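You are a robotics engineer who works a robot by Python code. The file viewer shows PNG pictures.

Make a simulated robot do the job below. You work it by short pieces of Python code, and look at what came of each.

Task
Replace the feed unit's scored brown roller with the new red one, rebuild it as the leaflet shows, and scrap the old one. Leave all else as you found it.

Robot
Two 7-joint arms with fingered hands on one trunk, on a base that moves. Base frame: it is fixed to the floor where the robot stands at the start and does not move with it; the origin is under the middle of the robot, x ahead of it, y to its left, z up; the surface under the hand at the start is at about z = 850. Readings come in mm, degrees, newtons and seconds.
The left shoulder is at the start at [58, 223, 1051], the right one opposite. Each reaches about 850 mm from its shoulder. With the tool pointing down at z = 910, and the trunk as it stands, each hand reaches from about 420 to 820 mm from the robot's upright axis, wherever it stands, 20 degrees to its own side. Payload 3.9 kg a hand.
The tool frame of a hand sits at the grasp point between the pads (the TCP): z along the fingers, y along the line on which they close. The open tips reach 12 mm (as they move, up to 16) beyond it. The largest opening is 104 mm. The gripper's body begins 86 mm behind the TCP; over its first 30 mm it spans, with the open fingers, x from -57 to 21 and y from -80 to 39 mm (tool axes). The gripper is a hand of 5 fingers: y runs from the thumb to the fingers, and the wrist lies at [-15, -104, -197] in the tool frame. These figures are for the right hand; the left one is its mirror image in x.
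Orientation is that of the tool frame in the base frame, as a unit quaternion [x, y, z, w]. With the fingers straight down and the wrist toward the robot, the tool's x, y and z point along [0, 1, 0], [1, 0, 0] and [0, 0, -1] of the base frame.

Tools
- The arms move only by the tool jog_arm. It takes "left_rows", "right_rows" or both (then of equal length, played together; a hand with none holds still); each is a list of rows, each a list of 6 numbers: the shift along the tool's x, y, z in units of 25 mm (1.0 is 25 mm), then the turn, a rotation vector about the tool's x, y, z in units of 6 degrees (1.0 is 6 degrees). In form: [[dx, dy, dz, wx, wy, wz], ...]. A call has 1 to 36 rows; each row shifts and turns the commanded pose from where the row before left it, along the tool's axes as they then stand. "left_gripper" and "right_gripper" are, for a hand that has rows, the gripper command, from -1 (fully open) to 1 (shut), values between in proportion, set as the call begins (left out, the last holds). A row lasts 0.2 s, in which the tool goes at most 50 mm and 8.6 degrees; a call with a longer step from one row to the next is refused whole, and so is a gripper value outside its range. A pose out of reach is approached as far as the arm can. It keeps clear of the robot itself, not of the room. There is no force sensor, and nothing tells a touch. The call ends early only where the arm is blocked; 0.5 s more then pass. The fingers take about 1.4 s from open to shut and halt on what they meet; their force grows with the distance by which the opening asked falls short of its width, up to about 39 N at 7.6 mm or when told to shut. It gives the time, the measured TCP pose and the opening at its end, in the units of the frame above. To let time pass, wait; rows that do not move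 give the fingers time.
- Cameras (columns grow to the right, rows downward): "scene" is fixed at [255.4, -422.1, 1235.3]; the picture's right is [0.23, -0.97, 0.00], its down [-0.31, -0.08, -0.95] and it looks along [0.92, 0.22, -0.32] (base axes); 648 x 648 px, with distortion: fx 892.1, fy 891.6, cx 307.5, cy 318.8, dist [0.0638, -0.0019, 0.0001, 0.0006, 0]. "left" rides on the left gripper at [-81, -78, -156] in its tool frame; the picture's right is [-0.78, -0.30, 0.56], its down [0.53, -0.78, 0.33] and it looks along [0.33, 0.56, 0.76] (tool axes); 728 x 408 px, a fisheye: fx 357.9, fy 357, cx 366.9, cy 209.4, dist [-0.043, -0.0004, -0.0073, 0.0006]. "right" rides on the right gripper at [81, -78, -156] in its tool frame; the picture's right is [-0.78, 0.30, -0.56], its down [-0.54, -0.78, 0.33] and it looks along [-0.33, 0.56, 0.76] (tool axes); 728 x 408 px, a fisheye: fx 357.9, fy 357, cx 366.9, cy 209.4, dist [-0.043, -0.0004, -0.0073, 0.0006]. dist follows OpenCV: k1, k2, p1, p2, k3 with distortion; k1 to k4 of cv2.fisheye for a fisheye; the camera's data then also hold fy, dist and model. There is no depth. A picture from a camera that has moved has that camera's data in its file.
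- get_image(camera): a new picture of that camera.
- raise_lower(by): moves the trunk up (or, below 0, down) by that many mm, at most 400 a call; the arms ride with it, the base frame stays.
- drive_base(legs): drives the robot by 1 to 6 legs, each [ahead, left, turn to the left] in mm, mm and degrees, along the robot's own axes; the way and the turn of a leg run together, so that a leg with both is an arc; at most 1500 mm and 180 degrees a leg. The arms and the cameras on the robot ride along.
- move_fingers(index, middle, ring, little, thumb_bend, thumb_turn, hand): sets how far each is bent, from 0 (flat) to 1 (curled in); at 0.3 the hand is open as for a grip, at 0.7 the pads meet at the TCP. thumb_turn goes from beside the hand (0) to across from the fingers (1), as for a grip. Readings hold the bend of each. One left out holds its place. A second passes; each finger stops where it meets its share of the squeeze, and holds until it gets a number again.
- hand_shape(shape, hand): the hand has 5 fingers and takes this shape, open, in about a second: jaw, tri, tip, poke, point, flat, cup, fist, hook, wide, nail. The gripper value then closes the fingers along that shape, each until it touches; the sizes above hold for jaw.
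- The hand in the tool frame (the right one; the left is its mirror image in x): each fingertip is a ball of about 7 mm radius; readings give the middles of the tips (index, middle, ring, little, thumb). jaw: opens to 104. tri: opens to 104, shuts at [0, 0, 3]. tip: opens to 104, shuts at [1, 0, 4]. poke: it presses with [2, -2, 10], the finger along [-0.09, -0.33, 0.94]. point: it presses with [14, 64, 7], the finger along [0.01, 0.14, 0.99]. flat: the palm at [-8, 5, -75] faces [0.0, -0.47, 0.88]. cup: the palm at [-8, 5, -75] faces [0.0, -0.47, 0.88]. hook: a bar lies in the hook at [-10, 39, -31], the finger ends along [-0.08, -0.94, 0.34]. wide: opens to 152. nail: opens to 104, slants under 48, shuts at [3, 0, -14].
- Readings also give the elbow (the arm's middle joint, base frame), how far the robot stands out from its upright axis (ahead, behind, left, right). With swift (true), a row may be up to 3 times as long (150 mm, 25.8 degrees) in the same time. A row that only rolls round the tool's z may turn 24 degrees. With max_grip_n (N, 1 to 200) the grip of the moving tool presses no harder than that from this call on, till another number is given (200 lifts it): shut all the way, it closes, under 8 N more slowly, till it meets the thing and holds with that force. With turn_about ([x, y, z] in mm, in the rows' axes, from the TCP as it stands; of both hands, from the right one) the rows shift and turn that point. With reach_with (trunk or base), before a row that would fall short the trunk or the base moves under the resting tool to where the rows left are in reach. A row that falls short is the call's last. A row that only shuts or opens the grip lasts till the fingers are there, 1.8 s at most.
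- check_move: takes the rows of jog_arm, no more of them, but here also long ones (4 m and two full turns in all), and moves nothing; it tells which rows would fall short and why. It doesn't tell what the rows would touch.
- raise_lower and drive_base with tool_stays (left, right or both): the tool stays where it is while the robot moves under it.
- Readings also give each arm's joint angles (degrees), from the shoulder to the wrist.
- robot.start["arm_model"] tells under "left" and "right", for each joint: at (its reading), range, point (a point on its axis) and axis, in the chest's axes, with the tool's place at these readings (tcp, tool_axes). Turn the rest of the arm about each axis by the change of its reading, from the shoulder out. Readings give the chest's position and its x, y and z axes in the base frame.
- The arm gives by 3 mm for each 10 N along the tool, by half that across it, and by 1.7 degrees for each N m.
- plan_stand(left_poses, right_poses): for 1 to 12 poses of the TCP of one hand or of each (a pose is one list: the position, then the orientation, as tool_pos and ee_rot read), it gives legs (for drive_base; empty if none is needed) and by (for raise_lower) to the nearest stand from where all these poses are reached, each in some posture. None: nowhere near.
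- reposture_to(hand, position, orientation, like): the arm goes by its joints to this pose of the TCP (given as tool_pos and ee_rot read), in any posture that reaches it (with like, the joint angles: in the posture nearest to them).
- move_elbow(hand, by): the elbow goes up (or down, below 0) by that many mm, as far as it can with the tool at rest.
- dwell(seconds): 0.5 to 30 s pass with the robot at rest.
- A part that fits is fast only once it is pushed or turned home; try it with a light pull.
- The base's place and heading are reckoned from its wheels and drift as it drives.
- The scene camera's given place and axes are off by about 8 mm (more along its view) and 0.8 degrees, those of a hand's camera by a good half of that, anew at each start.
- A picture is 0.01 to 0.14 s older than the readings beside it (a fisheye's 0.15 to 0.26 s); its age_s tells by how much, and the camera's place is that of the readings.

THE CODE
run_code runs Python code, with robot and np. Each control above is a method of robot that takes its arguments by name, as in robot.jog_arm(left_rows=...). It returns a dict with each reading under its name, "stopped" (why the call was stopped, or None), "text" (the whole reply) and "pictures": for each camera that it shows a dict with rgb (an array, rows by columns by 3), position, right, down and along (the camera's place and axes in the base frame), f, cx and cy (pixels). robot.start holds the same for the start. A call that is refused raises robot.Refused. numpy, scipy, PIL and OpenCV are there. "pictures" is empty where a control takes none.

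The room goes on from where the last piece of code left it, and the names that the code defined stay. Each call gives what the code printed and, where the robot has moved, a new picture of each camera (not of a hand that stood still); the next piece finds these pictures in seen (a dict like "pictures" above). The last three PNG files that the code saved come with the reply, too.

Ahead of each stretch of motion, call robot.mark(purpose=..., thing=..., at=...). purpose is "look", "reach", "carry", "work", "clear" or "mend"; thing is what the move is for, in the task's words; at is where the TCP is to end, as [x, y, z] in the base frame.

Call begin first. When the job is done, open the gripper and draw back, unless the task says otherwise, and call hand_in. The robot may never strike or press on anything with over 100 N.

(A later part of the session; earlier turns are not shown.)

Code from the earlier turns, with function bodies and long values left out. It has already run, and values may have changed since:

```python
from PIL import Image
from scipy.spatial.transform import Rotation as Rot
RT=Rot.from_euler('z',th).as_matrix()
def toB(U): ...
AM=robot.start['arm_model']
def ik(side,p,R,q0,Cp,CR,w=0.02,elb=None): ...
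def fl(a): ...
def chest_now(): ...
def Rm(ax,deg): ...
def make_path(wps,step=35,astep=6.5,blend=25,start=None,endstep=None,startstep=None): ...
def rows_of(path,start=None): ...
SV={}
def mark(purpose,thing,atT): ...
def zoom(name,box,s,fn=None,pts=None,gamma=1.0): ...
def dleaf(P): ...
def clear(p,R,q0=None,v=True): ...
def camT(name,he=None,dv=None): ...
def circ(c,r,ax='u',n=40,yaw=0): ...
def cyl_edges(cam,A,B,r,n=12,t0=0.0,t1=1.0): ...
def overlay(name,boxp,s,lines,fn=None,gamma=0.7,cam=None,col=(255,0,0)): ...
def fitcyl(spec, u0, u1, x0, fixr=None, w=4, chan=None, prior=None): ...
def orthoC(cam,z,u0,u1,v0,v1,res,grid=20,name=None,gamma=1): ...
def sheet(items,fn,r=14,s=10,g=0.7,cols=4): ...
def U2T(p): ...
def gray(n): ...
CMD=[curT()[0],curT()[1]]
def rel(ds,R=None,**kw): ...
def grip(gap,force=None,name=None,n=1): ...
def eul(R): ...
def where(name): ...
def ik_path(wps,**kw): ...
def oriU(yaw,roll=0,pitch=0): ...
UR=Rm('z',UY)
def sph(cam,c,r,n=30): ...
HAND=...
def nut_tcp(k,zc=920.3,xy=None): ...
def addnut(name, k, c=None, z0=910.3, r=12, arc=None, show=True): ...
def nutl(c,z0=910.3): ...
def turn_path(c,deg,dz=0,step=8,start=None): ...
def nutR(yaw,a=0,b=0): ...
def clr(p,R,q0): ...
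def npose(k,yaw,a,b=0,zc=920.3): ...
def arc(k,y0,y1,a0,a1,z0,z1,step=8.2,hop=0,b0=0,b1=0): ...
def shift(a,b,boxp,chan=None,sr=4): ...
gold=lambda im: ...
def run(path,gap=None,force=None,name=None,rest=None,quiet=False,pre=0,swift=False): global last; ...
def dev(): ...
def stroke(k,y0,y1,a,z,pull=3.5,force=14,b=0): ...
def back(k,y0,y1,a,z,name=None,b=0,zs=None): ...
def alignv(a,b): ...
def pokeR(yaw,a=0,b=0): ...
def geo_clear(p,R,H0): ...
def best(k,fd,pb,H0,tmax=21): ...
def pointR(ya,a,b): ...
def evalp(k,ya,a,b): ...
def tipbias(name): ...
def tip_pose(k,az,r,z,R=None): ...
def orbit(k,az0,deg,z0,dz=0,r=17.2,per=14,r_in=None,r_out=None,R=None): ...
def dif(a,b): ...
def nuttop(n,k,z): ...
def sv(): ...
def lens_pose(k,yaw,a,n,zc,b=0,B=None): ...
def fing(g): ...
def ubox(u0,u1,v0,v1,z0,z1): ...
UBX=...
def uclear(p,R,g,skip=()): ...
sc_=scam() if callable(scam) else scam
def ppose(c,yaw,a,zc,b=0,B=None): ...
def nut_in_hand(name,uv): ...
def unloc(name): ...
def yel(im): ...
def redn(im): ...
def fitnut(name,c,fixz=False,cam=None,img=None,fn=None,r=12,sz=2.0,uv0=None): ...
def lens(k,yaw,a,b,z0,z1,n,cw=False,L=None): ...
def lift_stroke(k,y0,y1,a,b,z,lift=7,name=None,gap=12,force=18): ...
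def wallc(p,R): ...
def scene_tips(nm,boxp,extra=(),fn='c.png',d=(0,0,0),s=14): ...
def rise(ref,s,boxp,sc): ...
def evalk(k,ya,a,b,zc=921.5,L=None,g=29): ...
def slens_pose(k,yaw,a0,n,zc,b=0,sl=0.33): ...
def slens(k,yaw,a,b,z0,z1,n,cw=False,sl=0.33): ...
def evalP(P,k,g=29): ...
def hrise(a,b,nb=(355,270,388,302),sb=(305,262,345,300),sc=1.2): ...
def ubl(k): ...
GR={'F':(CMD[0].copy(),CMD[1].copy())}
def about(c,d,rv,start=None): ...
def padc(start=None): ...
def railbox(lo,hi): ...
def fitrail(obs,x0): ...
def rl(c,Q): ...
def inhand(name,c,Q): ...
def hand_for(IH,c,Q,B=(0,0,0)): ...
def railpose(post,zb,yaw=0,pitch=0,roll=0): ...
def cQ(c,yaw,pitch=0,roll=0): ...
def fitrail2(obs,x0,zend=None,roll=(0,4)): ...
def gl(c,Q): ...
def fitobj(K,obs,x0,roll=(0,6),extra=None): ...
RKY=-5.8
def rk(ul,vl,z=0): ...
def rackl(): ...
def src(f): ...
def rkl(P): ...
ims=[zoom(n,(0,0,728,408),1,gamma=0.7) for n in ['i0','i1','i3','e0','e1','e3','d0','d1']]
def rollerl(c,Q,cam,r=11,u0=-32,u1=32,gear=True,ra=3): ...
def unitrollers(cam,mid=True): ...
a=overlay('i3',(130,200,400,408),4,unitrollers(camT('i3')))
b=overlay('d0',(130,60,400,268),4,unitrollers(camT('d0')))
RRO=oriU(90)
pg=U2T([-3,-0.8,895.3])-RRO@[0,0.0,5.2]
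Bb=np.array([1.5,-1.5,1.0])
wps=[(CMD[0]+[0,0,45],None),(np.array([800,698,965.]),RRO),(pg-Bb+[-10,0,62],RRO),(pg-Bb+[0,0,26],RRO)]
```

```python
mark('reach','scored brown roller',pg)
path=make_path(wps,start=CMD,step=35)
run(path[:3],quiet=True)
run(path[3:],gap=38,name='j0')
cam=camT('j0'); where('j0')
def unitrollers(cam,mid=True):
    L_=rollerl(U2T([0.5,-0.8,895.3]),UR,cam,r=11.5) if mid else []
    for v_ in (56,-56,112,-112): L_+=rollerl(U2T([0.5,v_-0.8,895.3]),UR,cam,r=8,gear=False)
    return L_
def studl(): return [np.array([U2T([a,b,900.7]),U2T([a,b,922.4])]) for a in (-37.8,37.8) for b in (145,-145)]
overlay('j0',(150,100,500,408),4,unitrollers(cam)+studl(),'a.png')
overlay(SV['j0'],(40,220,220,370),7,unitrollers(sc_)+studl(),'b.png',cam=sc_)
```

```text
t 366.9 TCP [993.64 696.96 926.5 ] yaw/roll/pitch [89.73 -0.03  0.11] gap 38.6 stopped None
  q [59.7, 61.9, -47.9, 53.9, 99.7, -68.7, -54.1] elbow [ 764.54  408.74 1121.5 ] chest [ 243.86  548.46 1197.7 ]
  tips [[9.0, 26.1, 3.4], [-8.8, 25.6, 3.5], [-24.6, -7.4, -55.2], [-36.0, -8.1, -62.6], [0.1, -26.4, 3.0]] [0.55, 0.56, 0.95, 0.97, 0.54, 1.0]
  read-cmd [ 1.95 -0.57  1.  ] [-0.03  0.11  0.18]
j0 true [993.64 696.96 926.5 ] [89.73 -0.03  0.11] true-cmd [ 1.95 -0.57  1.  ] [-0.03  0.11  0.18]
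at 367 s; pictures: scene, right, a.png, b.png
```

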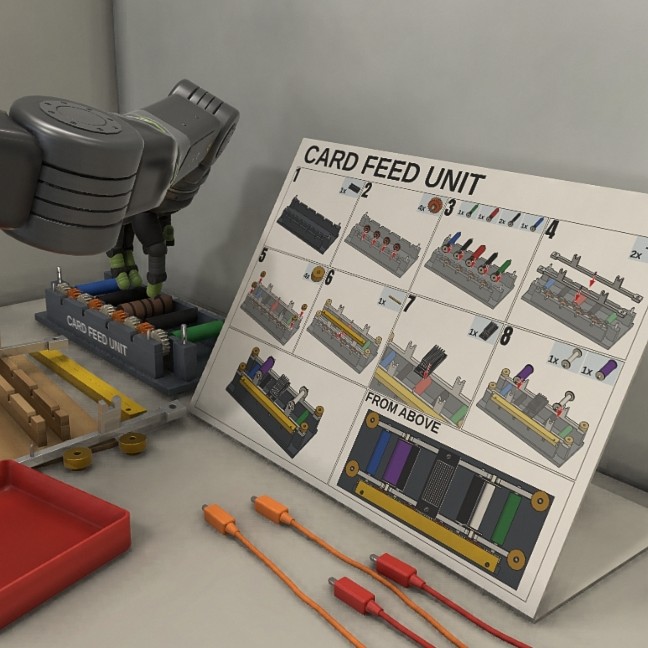

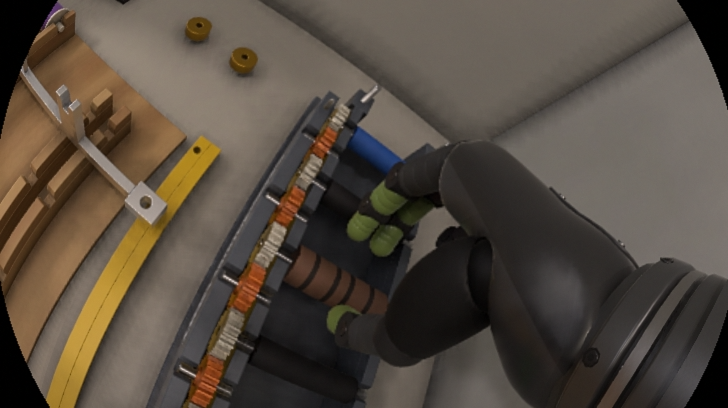

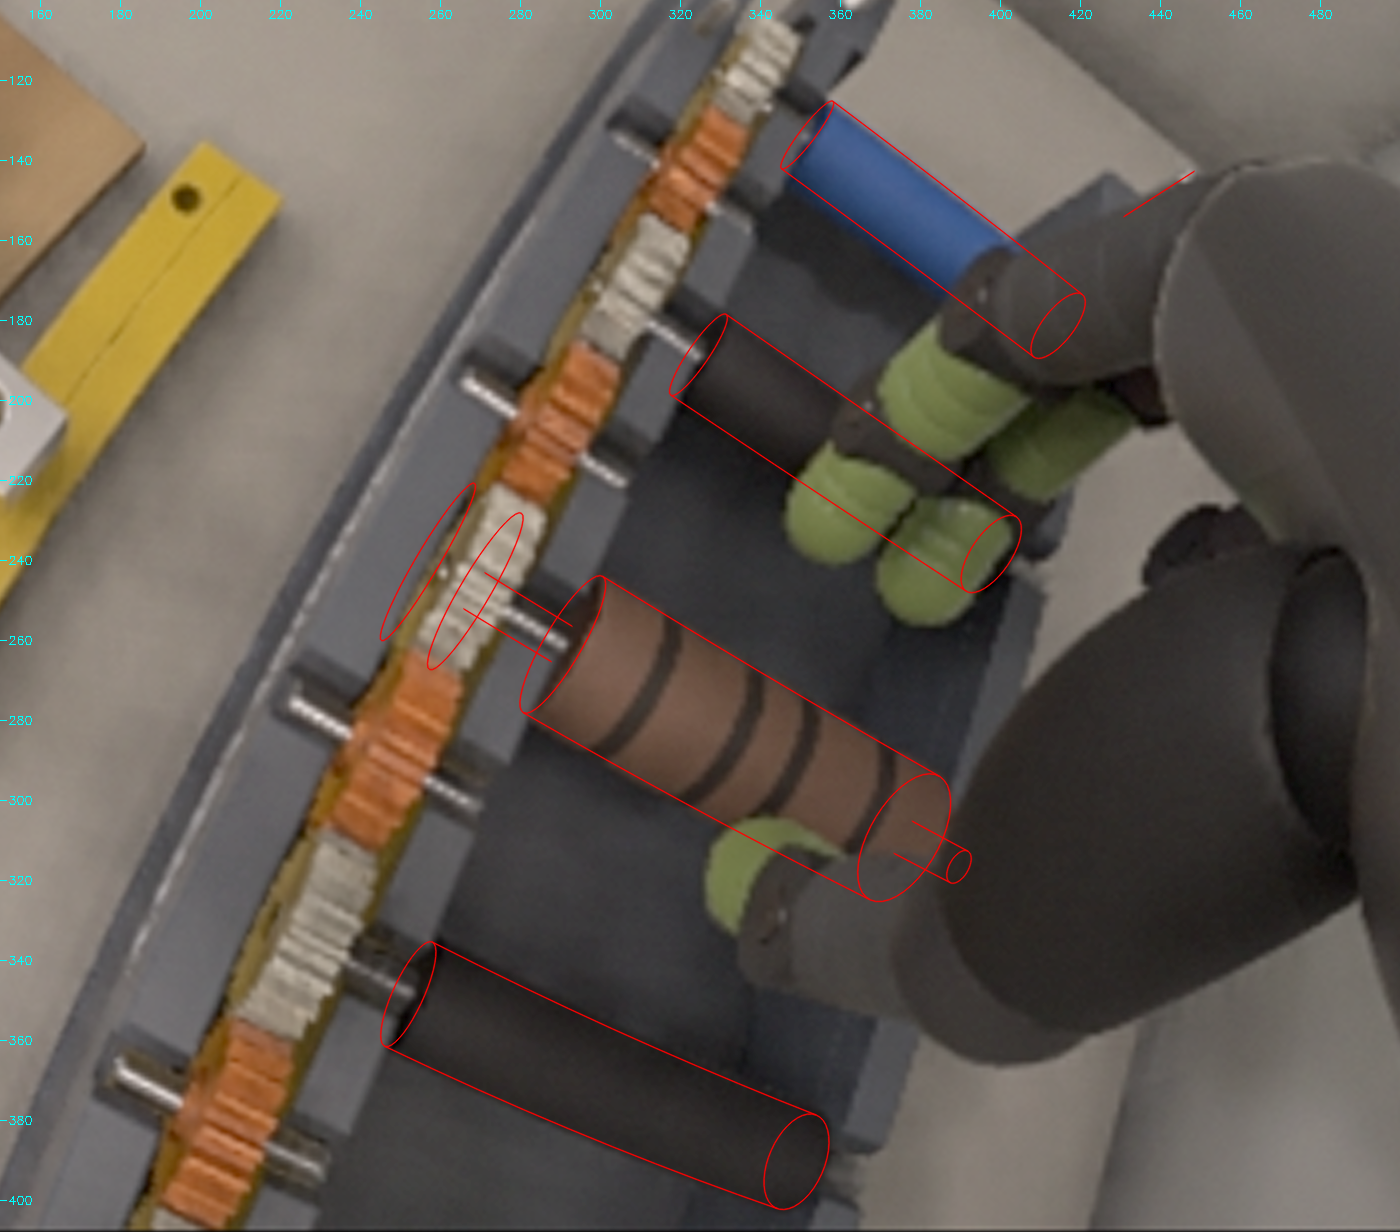

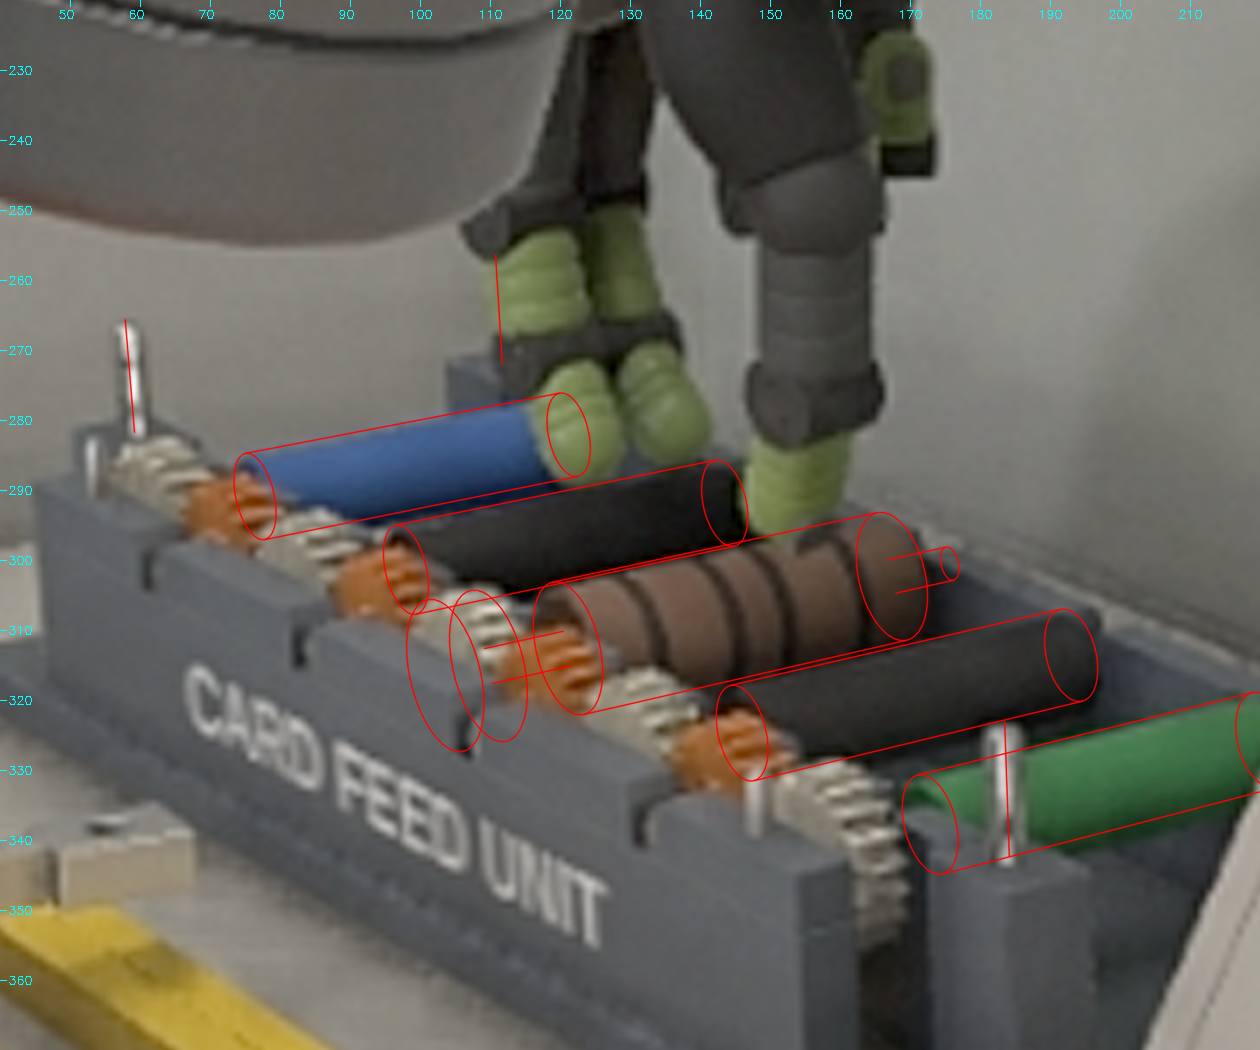

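```python
rel([[-0.4,-0.9,-26.4]],step=14,endstep=4,name='j1',quiet=True)
grip(17,18,name='j2',n=1)
GR['roller']=(CMD[0].copy(),CMD[1].copy(),'j2')
cam=camT('j2'); where('j2')
a=overlay('j1',(200,150,450,400),3,unitrollers(camT('j1')))
b=overlay('j2',(200,150,450,400),3,unitrollers(cam))
Image.fromarray(np.hstack([a,b])).save('a.png')
overlay(SV['j2'],(40,220,220,370),7,unitrollers(sc_)+studl(),'b.png',cam=sc_)
```

```text
t 370.2 TCP [991.86 694.62 899.2 ] yaw/roll/pitch [89.73 -0.11 -0.03] gap 20.8 stopped None
  q [56.6, 61.0, -47.3, 52.7, 100.4, -66.2, -56.3] elbow [ 760.58  412.32 1111.3 ] chest [ 243.91  548.38 1197.7 ]
  tips [[9.3, 16.8, 3.5], [-8.1, 16.5, 2.6], [-25.7, -7.6, -61.6], [-36.7, -7.8, -67.1], [-0.5, -16.1, 1.7]] [0.62, 0.62, 0.99, 1.0, 0.63, 1.0]
  read-cmd [ 0.57 -2.01  0.1 ] [-0.11 -0.03  0.18]
j2 true [991.86 694.62 899.2 ] [89.73 -0.11 -0.03] true-cmd [ 0.57 -2.01  0.1 ] [-0.11 -0.03  0.18]
at 370 s; pictures: scene, right, a.png, b.png
```

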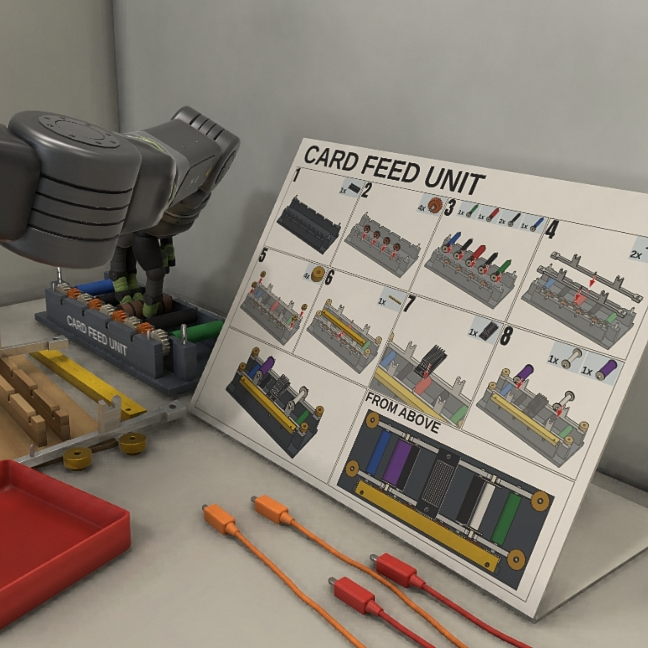

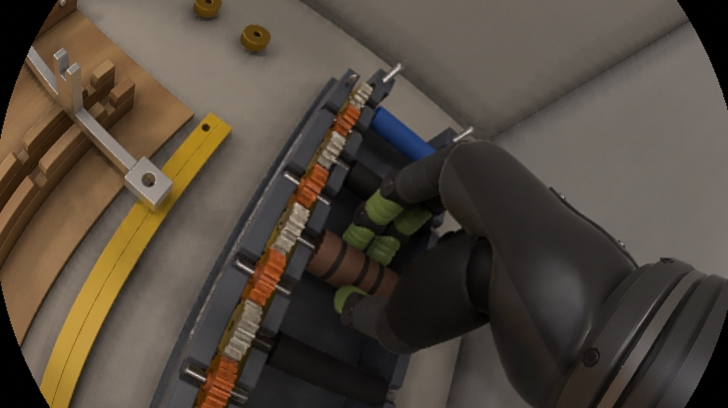

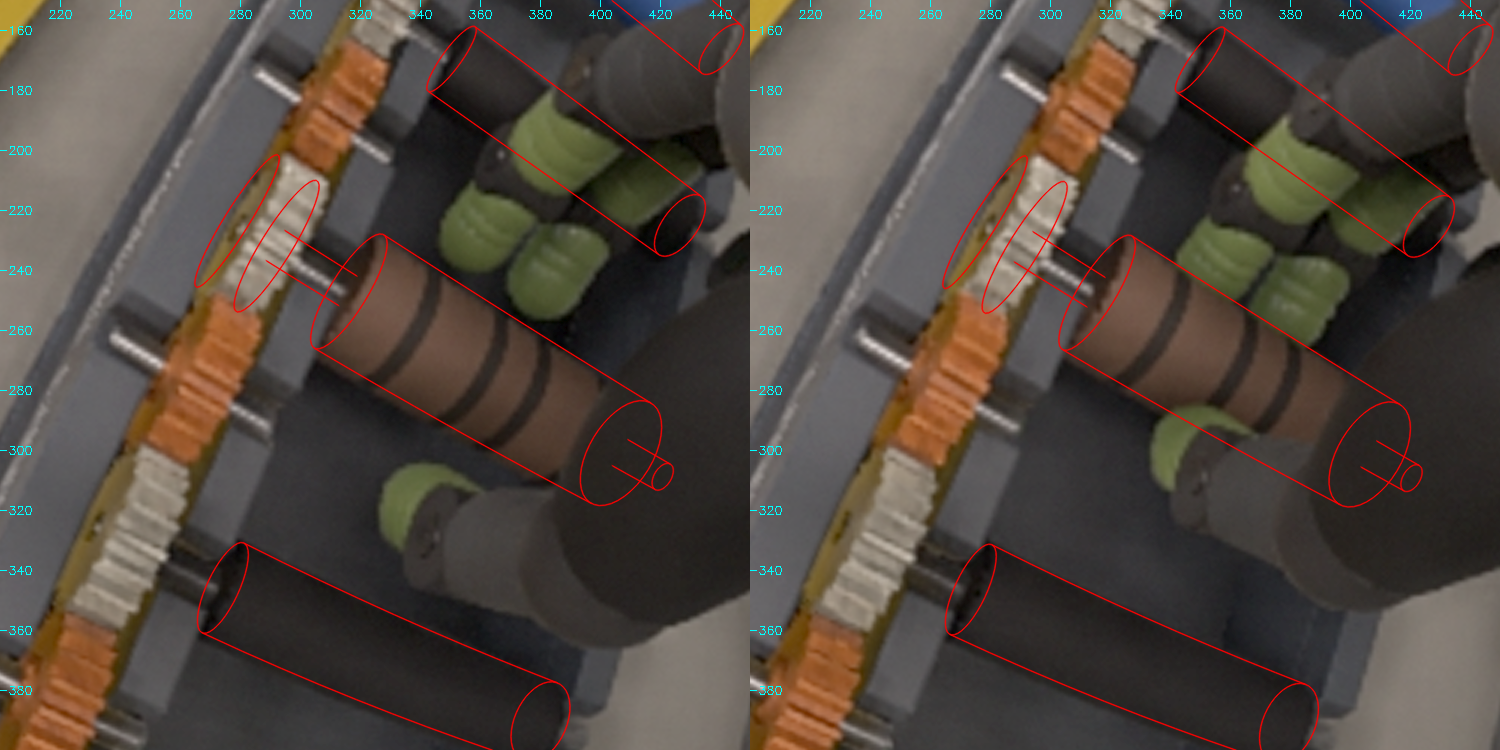

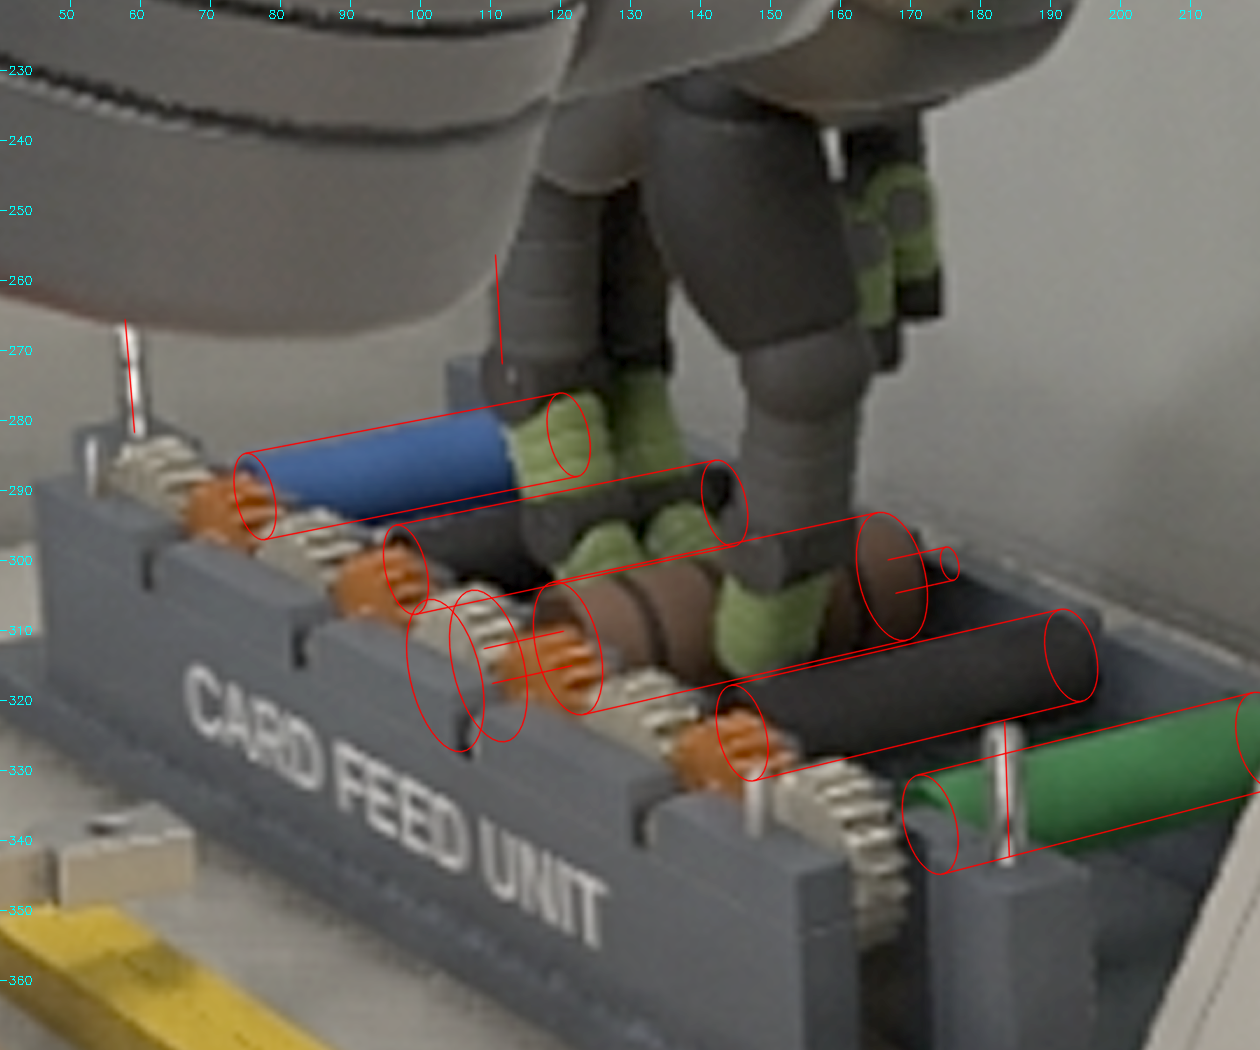

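```python
mark('carry','scored brown roller',rk(672,644,880))
z0=CMD[0].copy()
run([(z0+[0,0,d],CMD[1]) for d in (1.5,4,7.5,12,18,26,34)],name='j3')
cam=camT('j3'); p,R=where('j3')
IB=inhand('j2',U2T([0.5,-0.8,895.3]),UR)
overlay('j3',(150,100,500,408),4,unitrollers(cam,False)+rollerl(p+R@IB[0],R@IB[1],cam,11.5),'a.png')
overlay(SV['j3'],(40,220,220,370),7,rollerl(p+R@IB[0],R@IB[1],sc_,11.5),'b.png',cam=sc_)
```

```text
t 372.1 TCP [992.2  694.48 934.  ] yaw/roll/pitch [89.84  0.    0.  ] gap 20.6 stopped None
  q [59.4, 62.5, -46.8, 55.1, 99.0, -69.4, -53.3] elbow [ 764.1   406.23 1123.4 ] chest [ 243.91  548.38 1197.7 ]
  tips [[9.3, 16.8, 3.5], [-8.1, 16.5, 2.6], [-26.6, -5.0, -66.0], [-37.4, -4.9, -71.5], [1.0, -16.2, 2.3]] [0.62, 0.62, 1.0, 1.0, 0.63, 1.0]
  read-cmd [ 0.91 -2.14  0.9 ] [0.   0.   0.29]
j3 true [992.2  694.48 934.  ] [89.84  0.    0.  ] true-cmd [ 0.91 -2.14  0.9 ] [0.   0.   0.29]
at 372 s; pictures: scene, right, a.png, b.png
```

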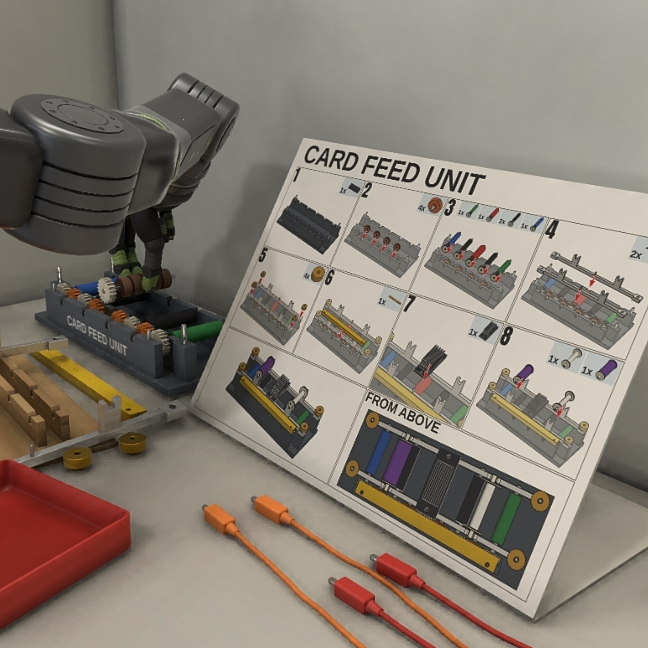

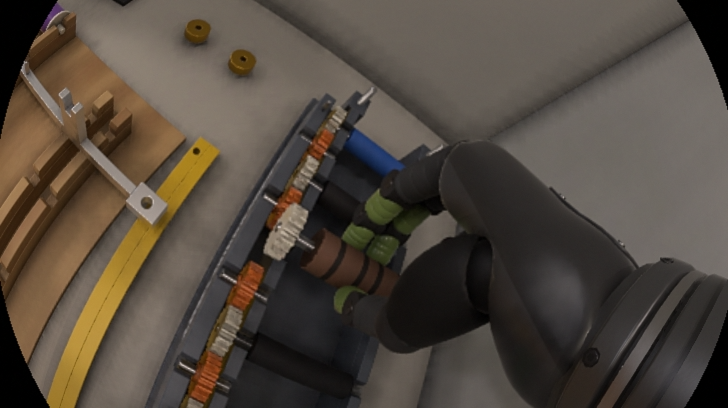

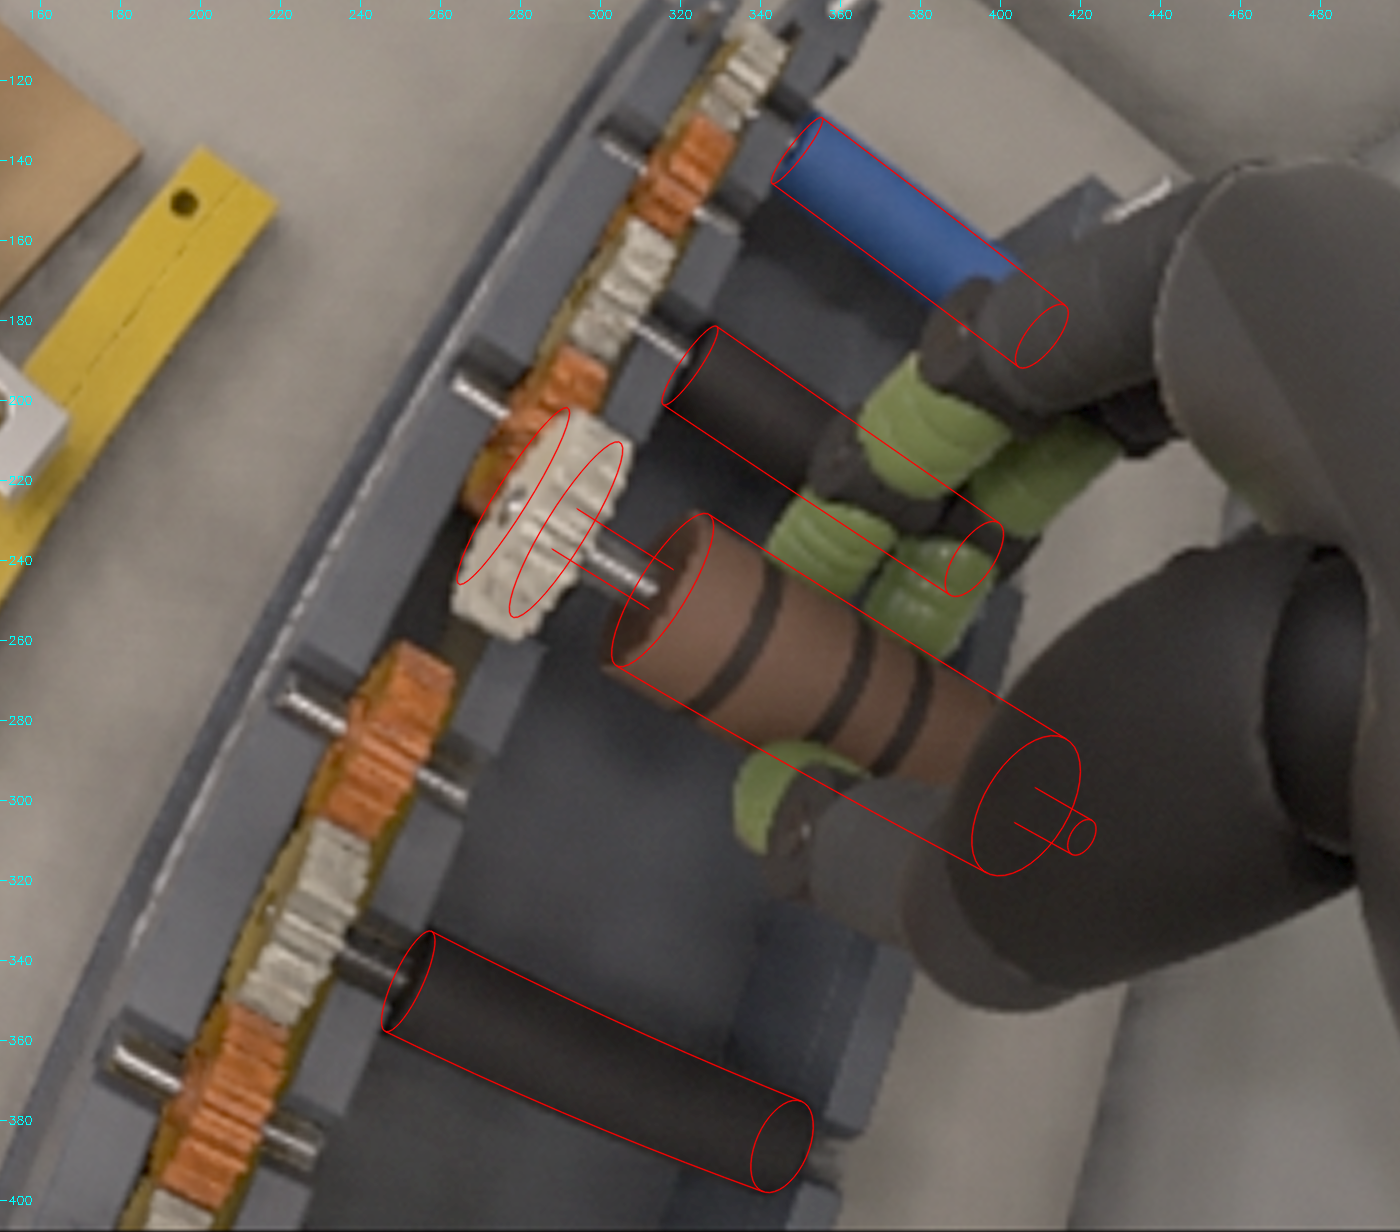

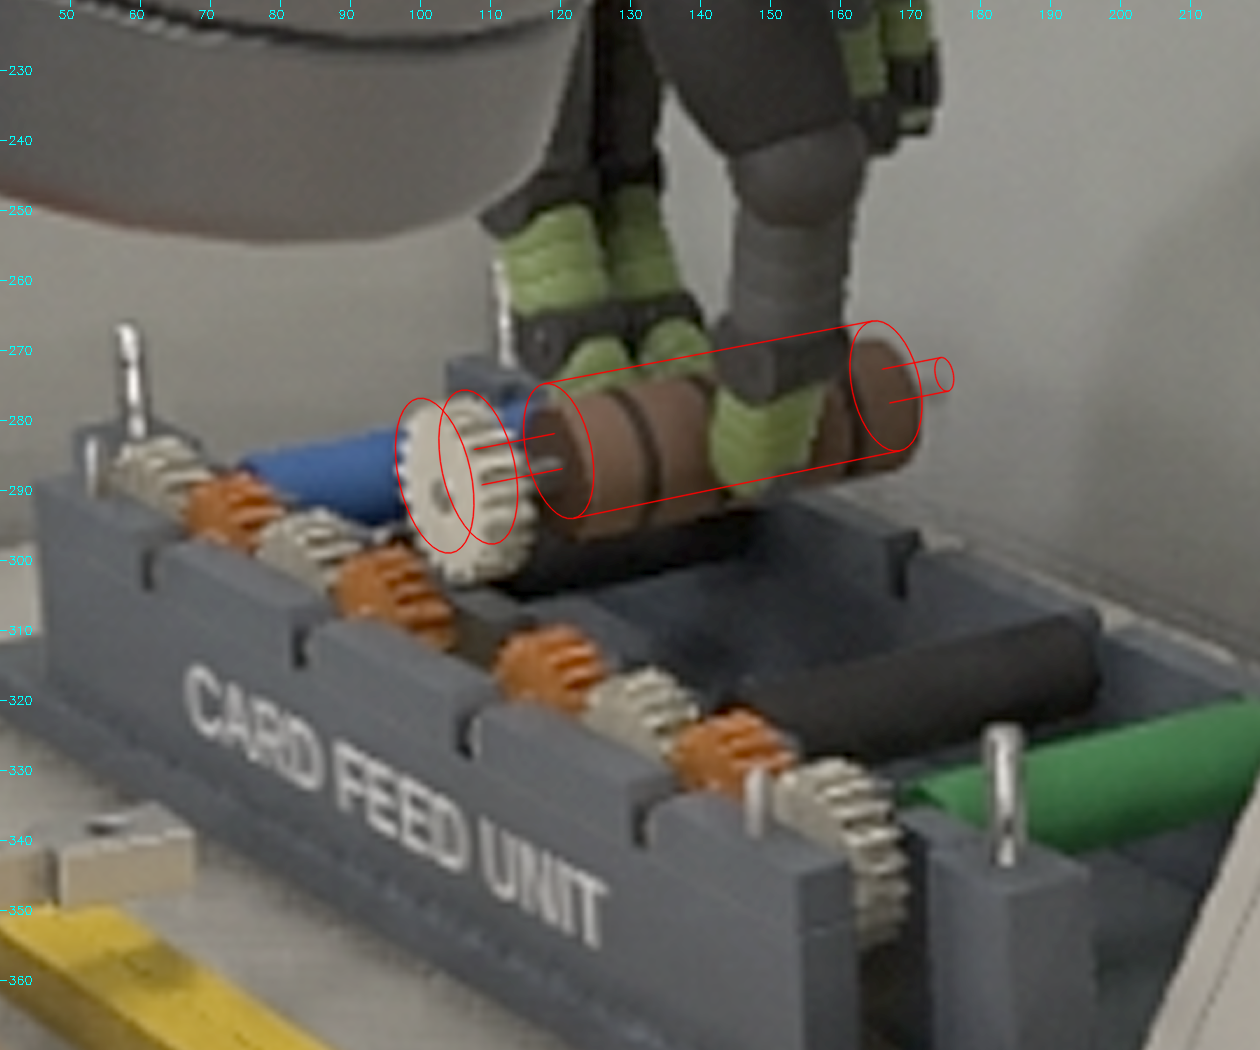

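```python
def rollerl(c,Q,cam,r=11.6,u0=-32,u1=32,gear=True,ra=3):
    c=np.array(c,float); W=lambda P: np.array(P)@Q.T+c
    L_=[W(circ([u0,0,0],r)),W(circ([u1,0,0],r))]
    L_+=list(cyl_edges(cam,W([u0,0,0]),W([u1,0,0]),r,10,0,1))
    if gear:
        L_+=[W(circ([-52.5,0,0],15.3)),W(circ([-44.5,0,0],15.3)),W(circ([44,0,0],ra))]
        L_+=list(cyl_edges(cam,W([-44.5,0,0]),W([u0,0,0]),ra,4,0,1))+list(cyl_edges(cam,W([u1,0,0]),W([44,0,0]),ra,4,0,1))
    return L_
c3=p+R@IB[0]+[-0.5,0.3,-2.7]; Q3=R@IB[1]
a=overlay('j3',(250,190,420,330),6,rollerl(c3,Q3,cam))
b=overlay(SV['j3'],(80,250,182,334),10,rollerl(c3,Q3,sc_),cam=sc_)
Image.fromarray(np.vstack([a,b])).save('a.png')
IB=inhand('j3',c3,Q3); print(IB)
ct=rk(671.5,645,875.3); Qt=Rm('z',RKY)@Rm('x',12)
pt,Rt=hand_for(IB,ct,Qt,(1,-2,0.5)); print(pt,eul(Rt))
wps=[(CMD[0]+[-10,0,32],None),(np.array([720,640,965.]),Rt),(pt+[0,0,60],Rt),(pt+[0,0,24],Rt)]
ik_path(wps)
```

```text
(array([-4.32,  1.71,  6.6 ]), array([[-1., -0., -0.],
       [-0.,  1., -0.],
       [ 0., -0., -1.]]))
[642.46 635.31 880.9 ] [84.25 11.83 -1.25]
14 rows; leaflet 72 wall 61 ikerr 17.4 end q [ 44. 101. -83. 142.  14. -18.  59.] elbow [ 696.  238. 1230.]
at 372 s; pictures: a.png
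```

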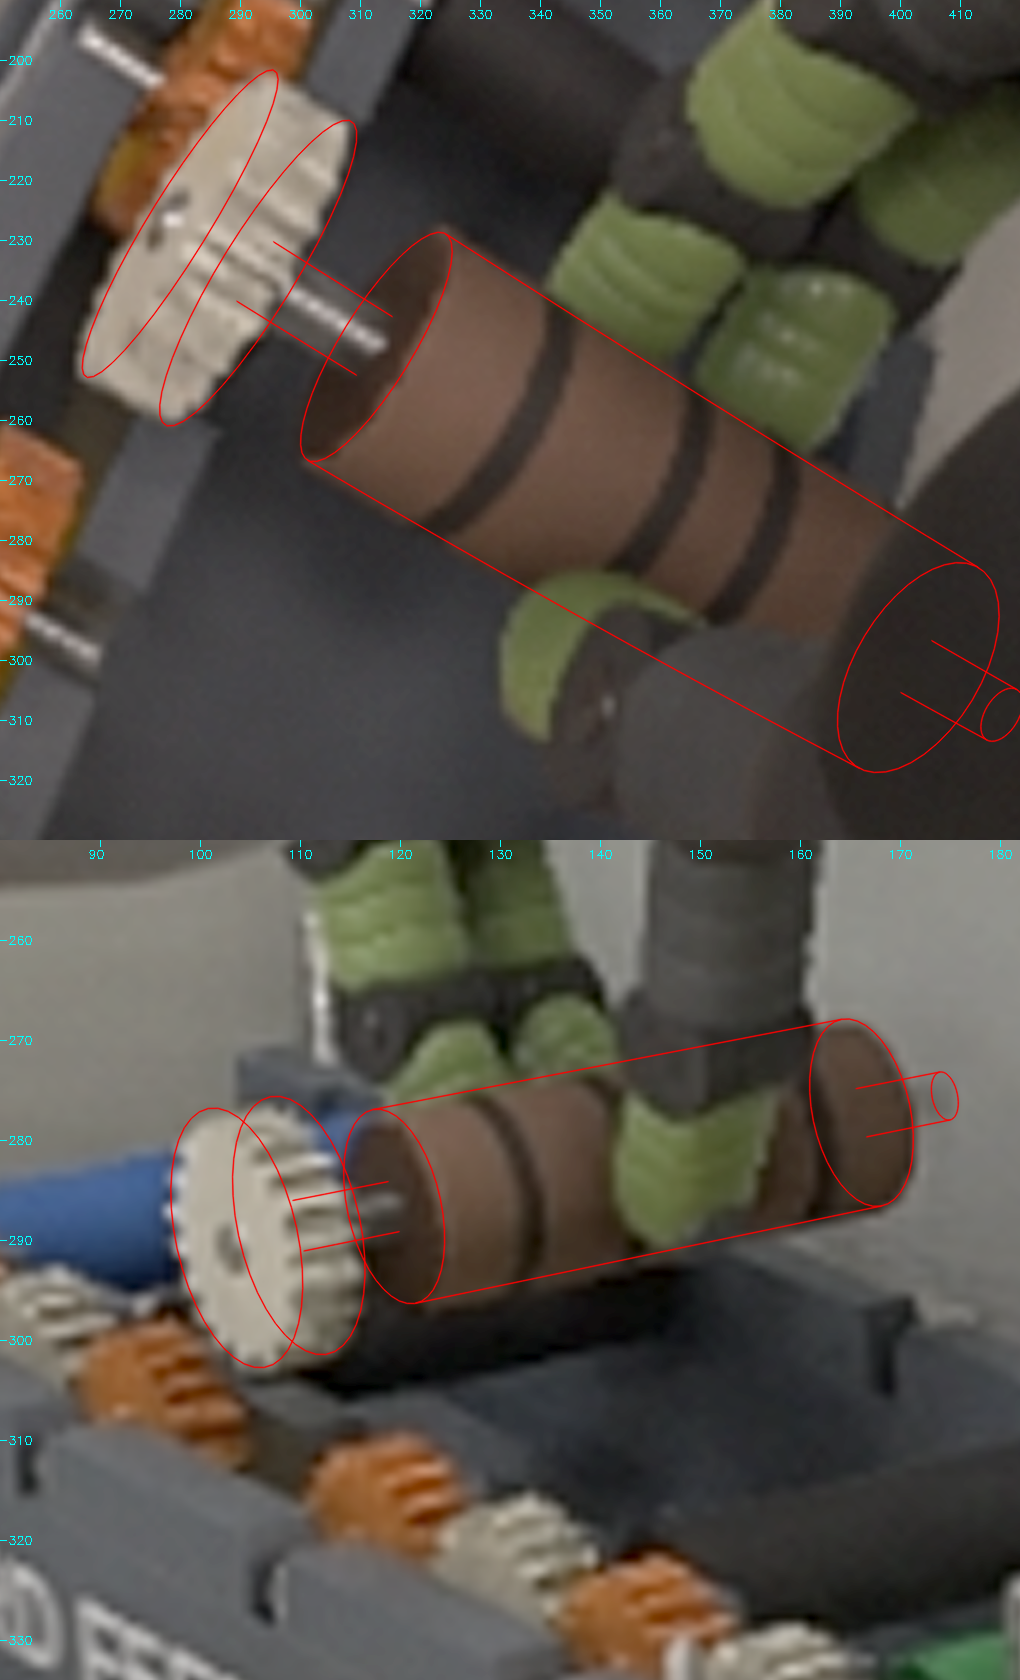

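```python
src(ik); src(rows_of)
am=robot.start['arm_model']['right']
print([j['range'] for j in am['joints']] if 'joints' in am else am)
def chk(wps,**kw):
    path=make_path(wps,start=CMD,**kw); r=robot.check_move(right_rows=rows_of(path,start=CMD)); print(len(path),r['text'][:600]); return r
for roll in (12,6,0,-6):
    Qt=Rm('z',RKY)@Rm('x',roll); pt,Rt=hand_for(IB,ct,Qt,(1,-2,0.5))
    wps=[(CMD[0]+[-10,0,32],None),(np.array([720,640,965.]),Rt),(pt+[0,0,60],Rt),(pt,Rt)]
    print(roll); ik_path(wps); chk(wps)
```

```text
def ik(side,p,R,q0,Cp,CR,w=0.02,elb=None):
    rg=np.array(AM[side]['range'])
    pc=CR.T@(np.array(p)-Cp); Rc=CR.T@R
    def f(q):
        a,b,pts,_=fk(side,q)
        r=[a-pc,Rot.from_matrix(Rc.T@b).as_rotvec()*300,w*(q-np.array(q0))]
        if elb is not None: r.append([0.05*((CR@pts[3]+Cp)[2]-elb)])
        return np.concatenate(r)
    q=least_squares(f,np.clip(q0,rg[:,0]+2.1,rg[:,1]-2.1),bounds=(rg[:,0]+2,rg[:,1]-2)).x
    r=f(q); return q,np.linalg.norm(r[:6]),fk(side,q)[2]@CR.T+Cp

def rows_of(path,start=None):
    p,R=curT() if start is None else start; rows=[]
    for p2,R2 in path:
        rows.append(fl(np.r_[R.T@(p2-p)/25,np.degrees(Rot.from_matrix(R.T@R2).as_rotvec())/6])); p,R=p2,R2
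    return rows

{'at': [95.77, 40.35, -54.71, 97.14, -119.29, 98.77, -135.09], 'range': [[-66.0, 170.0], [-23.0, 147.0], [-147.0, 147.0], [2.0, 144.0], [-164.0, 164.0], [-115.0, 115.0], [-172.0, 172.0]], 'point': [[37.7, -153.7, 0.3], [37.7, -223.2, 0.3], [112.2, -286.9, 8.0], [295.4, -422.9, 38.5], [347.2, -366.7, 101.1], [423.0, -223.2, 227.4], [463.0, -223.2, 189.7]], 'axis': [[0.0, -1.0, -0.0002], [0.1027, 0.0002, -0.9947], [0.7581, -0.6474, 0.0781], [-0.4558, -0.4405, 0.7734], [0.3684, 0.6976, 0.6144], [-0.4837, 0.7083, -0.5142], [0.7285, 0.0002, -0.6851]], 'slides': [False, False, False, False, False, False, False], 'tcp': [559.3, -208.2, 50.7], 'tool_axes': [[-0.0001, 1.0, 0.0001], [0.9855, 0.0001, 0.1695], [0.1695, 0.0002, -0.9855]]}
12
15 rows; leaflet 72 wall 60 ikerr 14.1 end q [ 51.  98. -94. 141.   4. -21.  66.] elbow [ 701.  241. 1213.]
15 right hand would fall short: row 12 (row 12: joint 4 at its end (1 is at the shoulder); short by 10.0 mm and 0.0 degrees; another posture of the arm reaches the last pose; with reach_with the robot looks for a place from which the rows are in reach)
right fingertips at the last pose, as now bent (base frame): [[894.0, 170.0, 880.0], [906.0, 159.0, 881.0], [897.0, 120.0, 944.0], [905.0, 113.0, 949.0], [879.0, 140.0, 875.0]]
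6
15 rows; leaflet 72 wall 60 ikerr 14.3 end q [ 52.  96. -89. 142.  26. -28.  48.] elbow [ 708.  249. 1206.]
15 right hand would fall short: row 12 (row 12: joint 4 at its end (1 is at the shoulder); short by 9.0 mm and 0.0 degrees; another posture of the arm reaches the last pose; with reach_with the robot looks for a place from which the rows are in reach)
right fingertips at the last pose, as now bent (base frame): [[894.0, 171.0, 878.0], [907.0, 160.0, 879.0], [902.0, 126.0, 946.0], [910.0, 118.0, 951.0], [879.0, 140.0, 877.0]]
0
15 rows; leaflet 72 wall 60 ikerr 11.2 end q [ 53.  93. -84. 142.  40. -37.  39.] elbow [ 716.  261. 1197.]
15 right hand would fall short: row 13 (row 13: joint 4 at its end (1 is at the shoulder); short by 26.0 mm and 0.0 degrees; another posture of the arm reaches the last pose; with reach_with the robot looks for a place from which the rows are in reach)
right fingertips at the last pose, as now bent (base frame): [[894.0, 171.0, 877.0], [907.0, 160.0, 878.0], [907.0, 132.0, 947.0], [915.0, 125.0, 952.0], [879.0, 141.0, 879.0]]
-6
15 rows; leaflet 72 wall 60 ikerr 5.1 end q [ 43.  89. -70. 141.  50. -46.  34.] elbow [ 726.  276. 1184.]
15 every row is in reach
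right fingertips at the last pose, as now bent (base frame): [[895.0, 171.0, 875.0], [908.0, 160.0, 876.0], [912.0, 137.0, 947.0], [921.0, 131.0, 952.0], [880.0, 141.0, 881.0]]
at 372 s; pictures: scene
```

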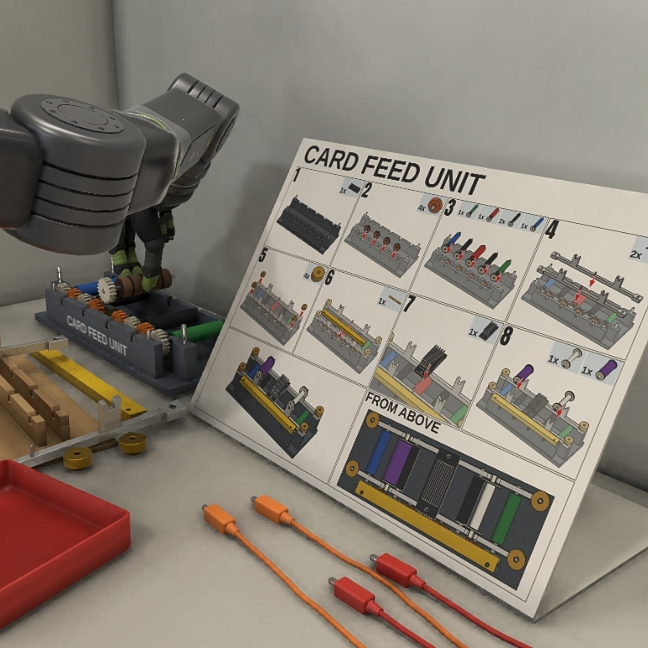

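```python
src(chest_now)
cN,rN=chest_now(); sh=cN+rN@np.array(AM['right']['point'][1]); print('shoulder',sh,rN.round(2))
def elbowq(p,R,dz=0):
    q0=[45,90,-70,130,50,-40,30]
    q,e,pts=ik('right',p,R,q0,cN+[0,0,dz],rN); return '%.0f/%.0f'%(q[3],e)
for nm,vl in (('park',645),('red',564)):
  for dz in (0,40,80):
    for h in (0,25,50):
        out=[]
        for roll in (12,0,-8,-15,-25):
            for pitch in (0,):
                Qt=Rm('z',RKY)@Rm('y',pitch)@Rm('x',roll); pt_,Rt_=hand_for(IB,rk(671.5,vl,875.3+h),Qt,(1,-2,0.5)); out.append(elbowq(pt_,Rt_,dz))
        print(nm,'dz',dz,'h',h,out)
```

```text
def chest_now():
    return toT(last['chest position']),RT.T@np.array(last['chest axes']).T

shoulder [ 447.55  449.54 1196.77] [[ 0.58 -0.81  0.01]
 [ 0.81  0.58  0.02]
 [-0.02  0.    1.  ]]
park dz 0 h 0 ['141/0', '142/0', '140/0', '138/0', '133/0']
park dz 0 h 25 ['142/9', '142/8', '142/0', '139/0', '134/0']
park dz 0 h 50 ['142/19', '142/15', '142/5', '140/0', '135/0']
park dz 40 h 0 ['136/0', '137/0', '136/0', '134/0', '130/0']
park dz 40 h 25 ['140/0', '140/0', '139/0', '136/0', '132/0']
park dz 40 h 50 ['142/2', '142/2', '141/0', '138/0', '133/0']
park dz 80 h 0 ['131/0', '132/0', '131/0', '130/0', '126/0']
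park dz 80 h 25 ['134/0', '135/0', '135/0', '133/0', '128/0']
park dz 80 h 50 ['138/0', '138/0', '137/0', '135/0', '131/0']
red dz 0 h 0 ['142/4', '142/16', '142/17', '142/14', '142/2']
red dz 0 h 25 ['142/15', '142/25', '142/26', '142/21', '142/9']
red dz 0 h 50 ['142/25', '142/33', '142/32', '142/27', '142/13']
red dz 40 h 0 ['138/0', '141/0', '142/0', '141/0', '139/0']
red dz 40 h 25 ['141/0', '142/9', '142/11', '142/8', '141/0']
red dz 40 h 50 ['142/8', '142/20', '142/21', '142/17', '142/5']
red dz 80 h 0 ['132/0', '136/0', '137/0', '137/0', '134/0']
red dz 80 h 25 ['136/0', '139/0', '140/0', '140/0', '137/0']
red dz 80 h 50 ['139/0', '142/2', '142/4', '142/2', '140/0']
at 372 s; pictures: none, as the robot has not moved
```

```python
def qinfo(p,R,dz,q0):
    q,e,pts=ik('right',p,R,q0,cN+[0,0,dz],rN); H=HAND[:,:3]@R.T+p; fa=np.linspace(pts[3],pts[5],10)
    return 'q%s e%.0f arm-leaf %.0f'%(q.round(0),e,(dleaf(fa)-np.linspace(68,50,10)).min())
q0=[56,61,-47,53,100,-66,-56]
tests={'roller':(pg,RRO),'railB':GR['B'][:2],'guard':GR['guard'][:2],'FRlens':npose('FR',40,-6),'FR86':npose('FR',86,-10),'FL55':npose('FL',55,0,4),'FL10':npose('FL',10,0,4),'FL92':npose('FL',92,0,4),'BL40':npose('BL',40,0,-2),'BL7':npose('BL',7,0,-2),'BL62':npose('BL',62,0,-2),'BR3':npose('BR',3,-12),'BR-25':npose('BR',-25,-12),'BR32':npose('BR',32,-12)}
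for k,(p_,R_) in tests.items():
    print(k,[qinfo(p_,R_,dz,q0) for dz in (0,90)])
def poseB(p,R): return fl(toB(p))+[float(x) for x in Rot.from_matrix(RT@R).as_quat()]
Qt=Rm('z',RKY)@Rm('x',6)
ps=[poseB(*hand_for(IB,rk(671.5,564,875.3+h),Qt,(0,0,0))) for h in (0,40)]+[poseB(pg,RRO)]
r=robot.plan_stand(right_poses=ps); print(r['text'][:800])
```

```text
roller ['q[ 57.  60. -47.  51. 100. -67. -57.] e0 arm-leaf 54', 'q[ 52.  53. -46.  39. 102. -61. -68.] e0 arm-leaf 59']
railB ['q[ 45.  58. -37.  77.  28. -76.  64.] e0 arm-leaf 137', 'q[ 38.  52. -35.  69.  21. -66.  67.] e0 arm-leaf 150']
guard ['q[ 37.  57. -32.  96.  24. -90.  73.] e0 arm-leaf 179', 'q[ 28.  50. -29.  89.  15. -81.  75.] e0 arm-leaf 202']
FRlens ['q[  1.  49.  29. 101.  42. -81.   1.] e0 arm-leaf 126', 'q[ 36.  90. -66.  95.  52. -31.  44.] e0 arm-leaf 126']
FR86 ['q[ 48.  95. -65.  87. 120. -40. -58.] e0 arm-leaf 75', 'q[ 35.  88. -63.  80. 129. -30. -70.] e0 arm-leaf 75']
FL55 ['q[ 66.  45. -54.  59.  62. -63.   8.] e0 arm-leaf 182', 'q[ 60.  41. -55.  51.  61. -52.   4.] e0 arm-leaf 206']
FL10 ['q[ 66.  38. -52.  61.  34. -81.  59.] e0 arm-leaf 206', 'q[ 60.  35. -53.  53.  31. -70.  61.] e0 arm-leaf 241']
FL92 ['q[ 74.  39. -56.  35.  88. -69. -50.] e0 arm-leaf 184', 'q[ 71.  30. -55.  16.  92. -62. -65.] e0 arm-leaf 211']
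BL40 ['q[ 71.  41. -56.  42.  55. -54.  15.] e0 arm-leaf 183', 'q[ 67.  35. -60.  29.  61. -41.   9.] e0 arm-leaf 208']
BL7 ['q[ 74.  34. -61.  40.  34. -67.  56.] e0 arm-leaf 222', 'q[ 71.  28. -69.  24.  39. -52.  58.] e0 arm-leaf 259']
BL62 ['q[ 75.  38. -57.  27.  81. -53. -27.] e0 arm-leaf 174', 'q[ 72.  29. -55.   7.  90. -44. -44.] e8 arm-leaf 195']
BR3 ['q[ 44.  75. -45.  82.  42. -76.  56.] e0 arm-leaf 102', 'q[ 34.  69. -42.  76.  35. -68.  60.] e0 arm-leaf 102']
BR-25 ['q[ 54.  65. -48.  71.  35. -95.  74.] e0 arm-leaf 109', 'q[ 47.  60. -50.  64.  33. -85.  78.] e0 arm-leaf 115']
BR32 ['q[ 44.  85. -52.  85.  58. -52.  30.] e0 arm-leaf 79', 'q[ 29.  77. -45.  78.  50. -43.  34.] e0 arm-leaf 79']
legs: []
by: -300.0
at 372 s; pictures: scene
```

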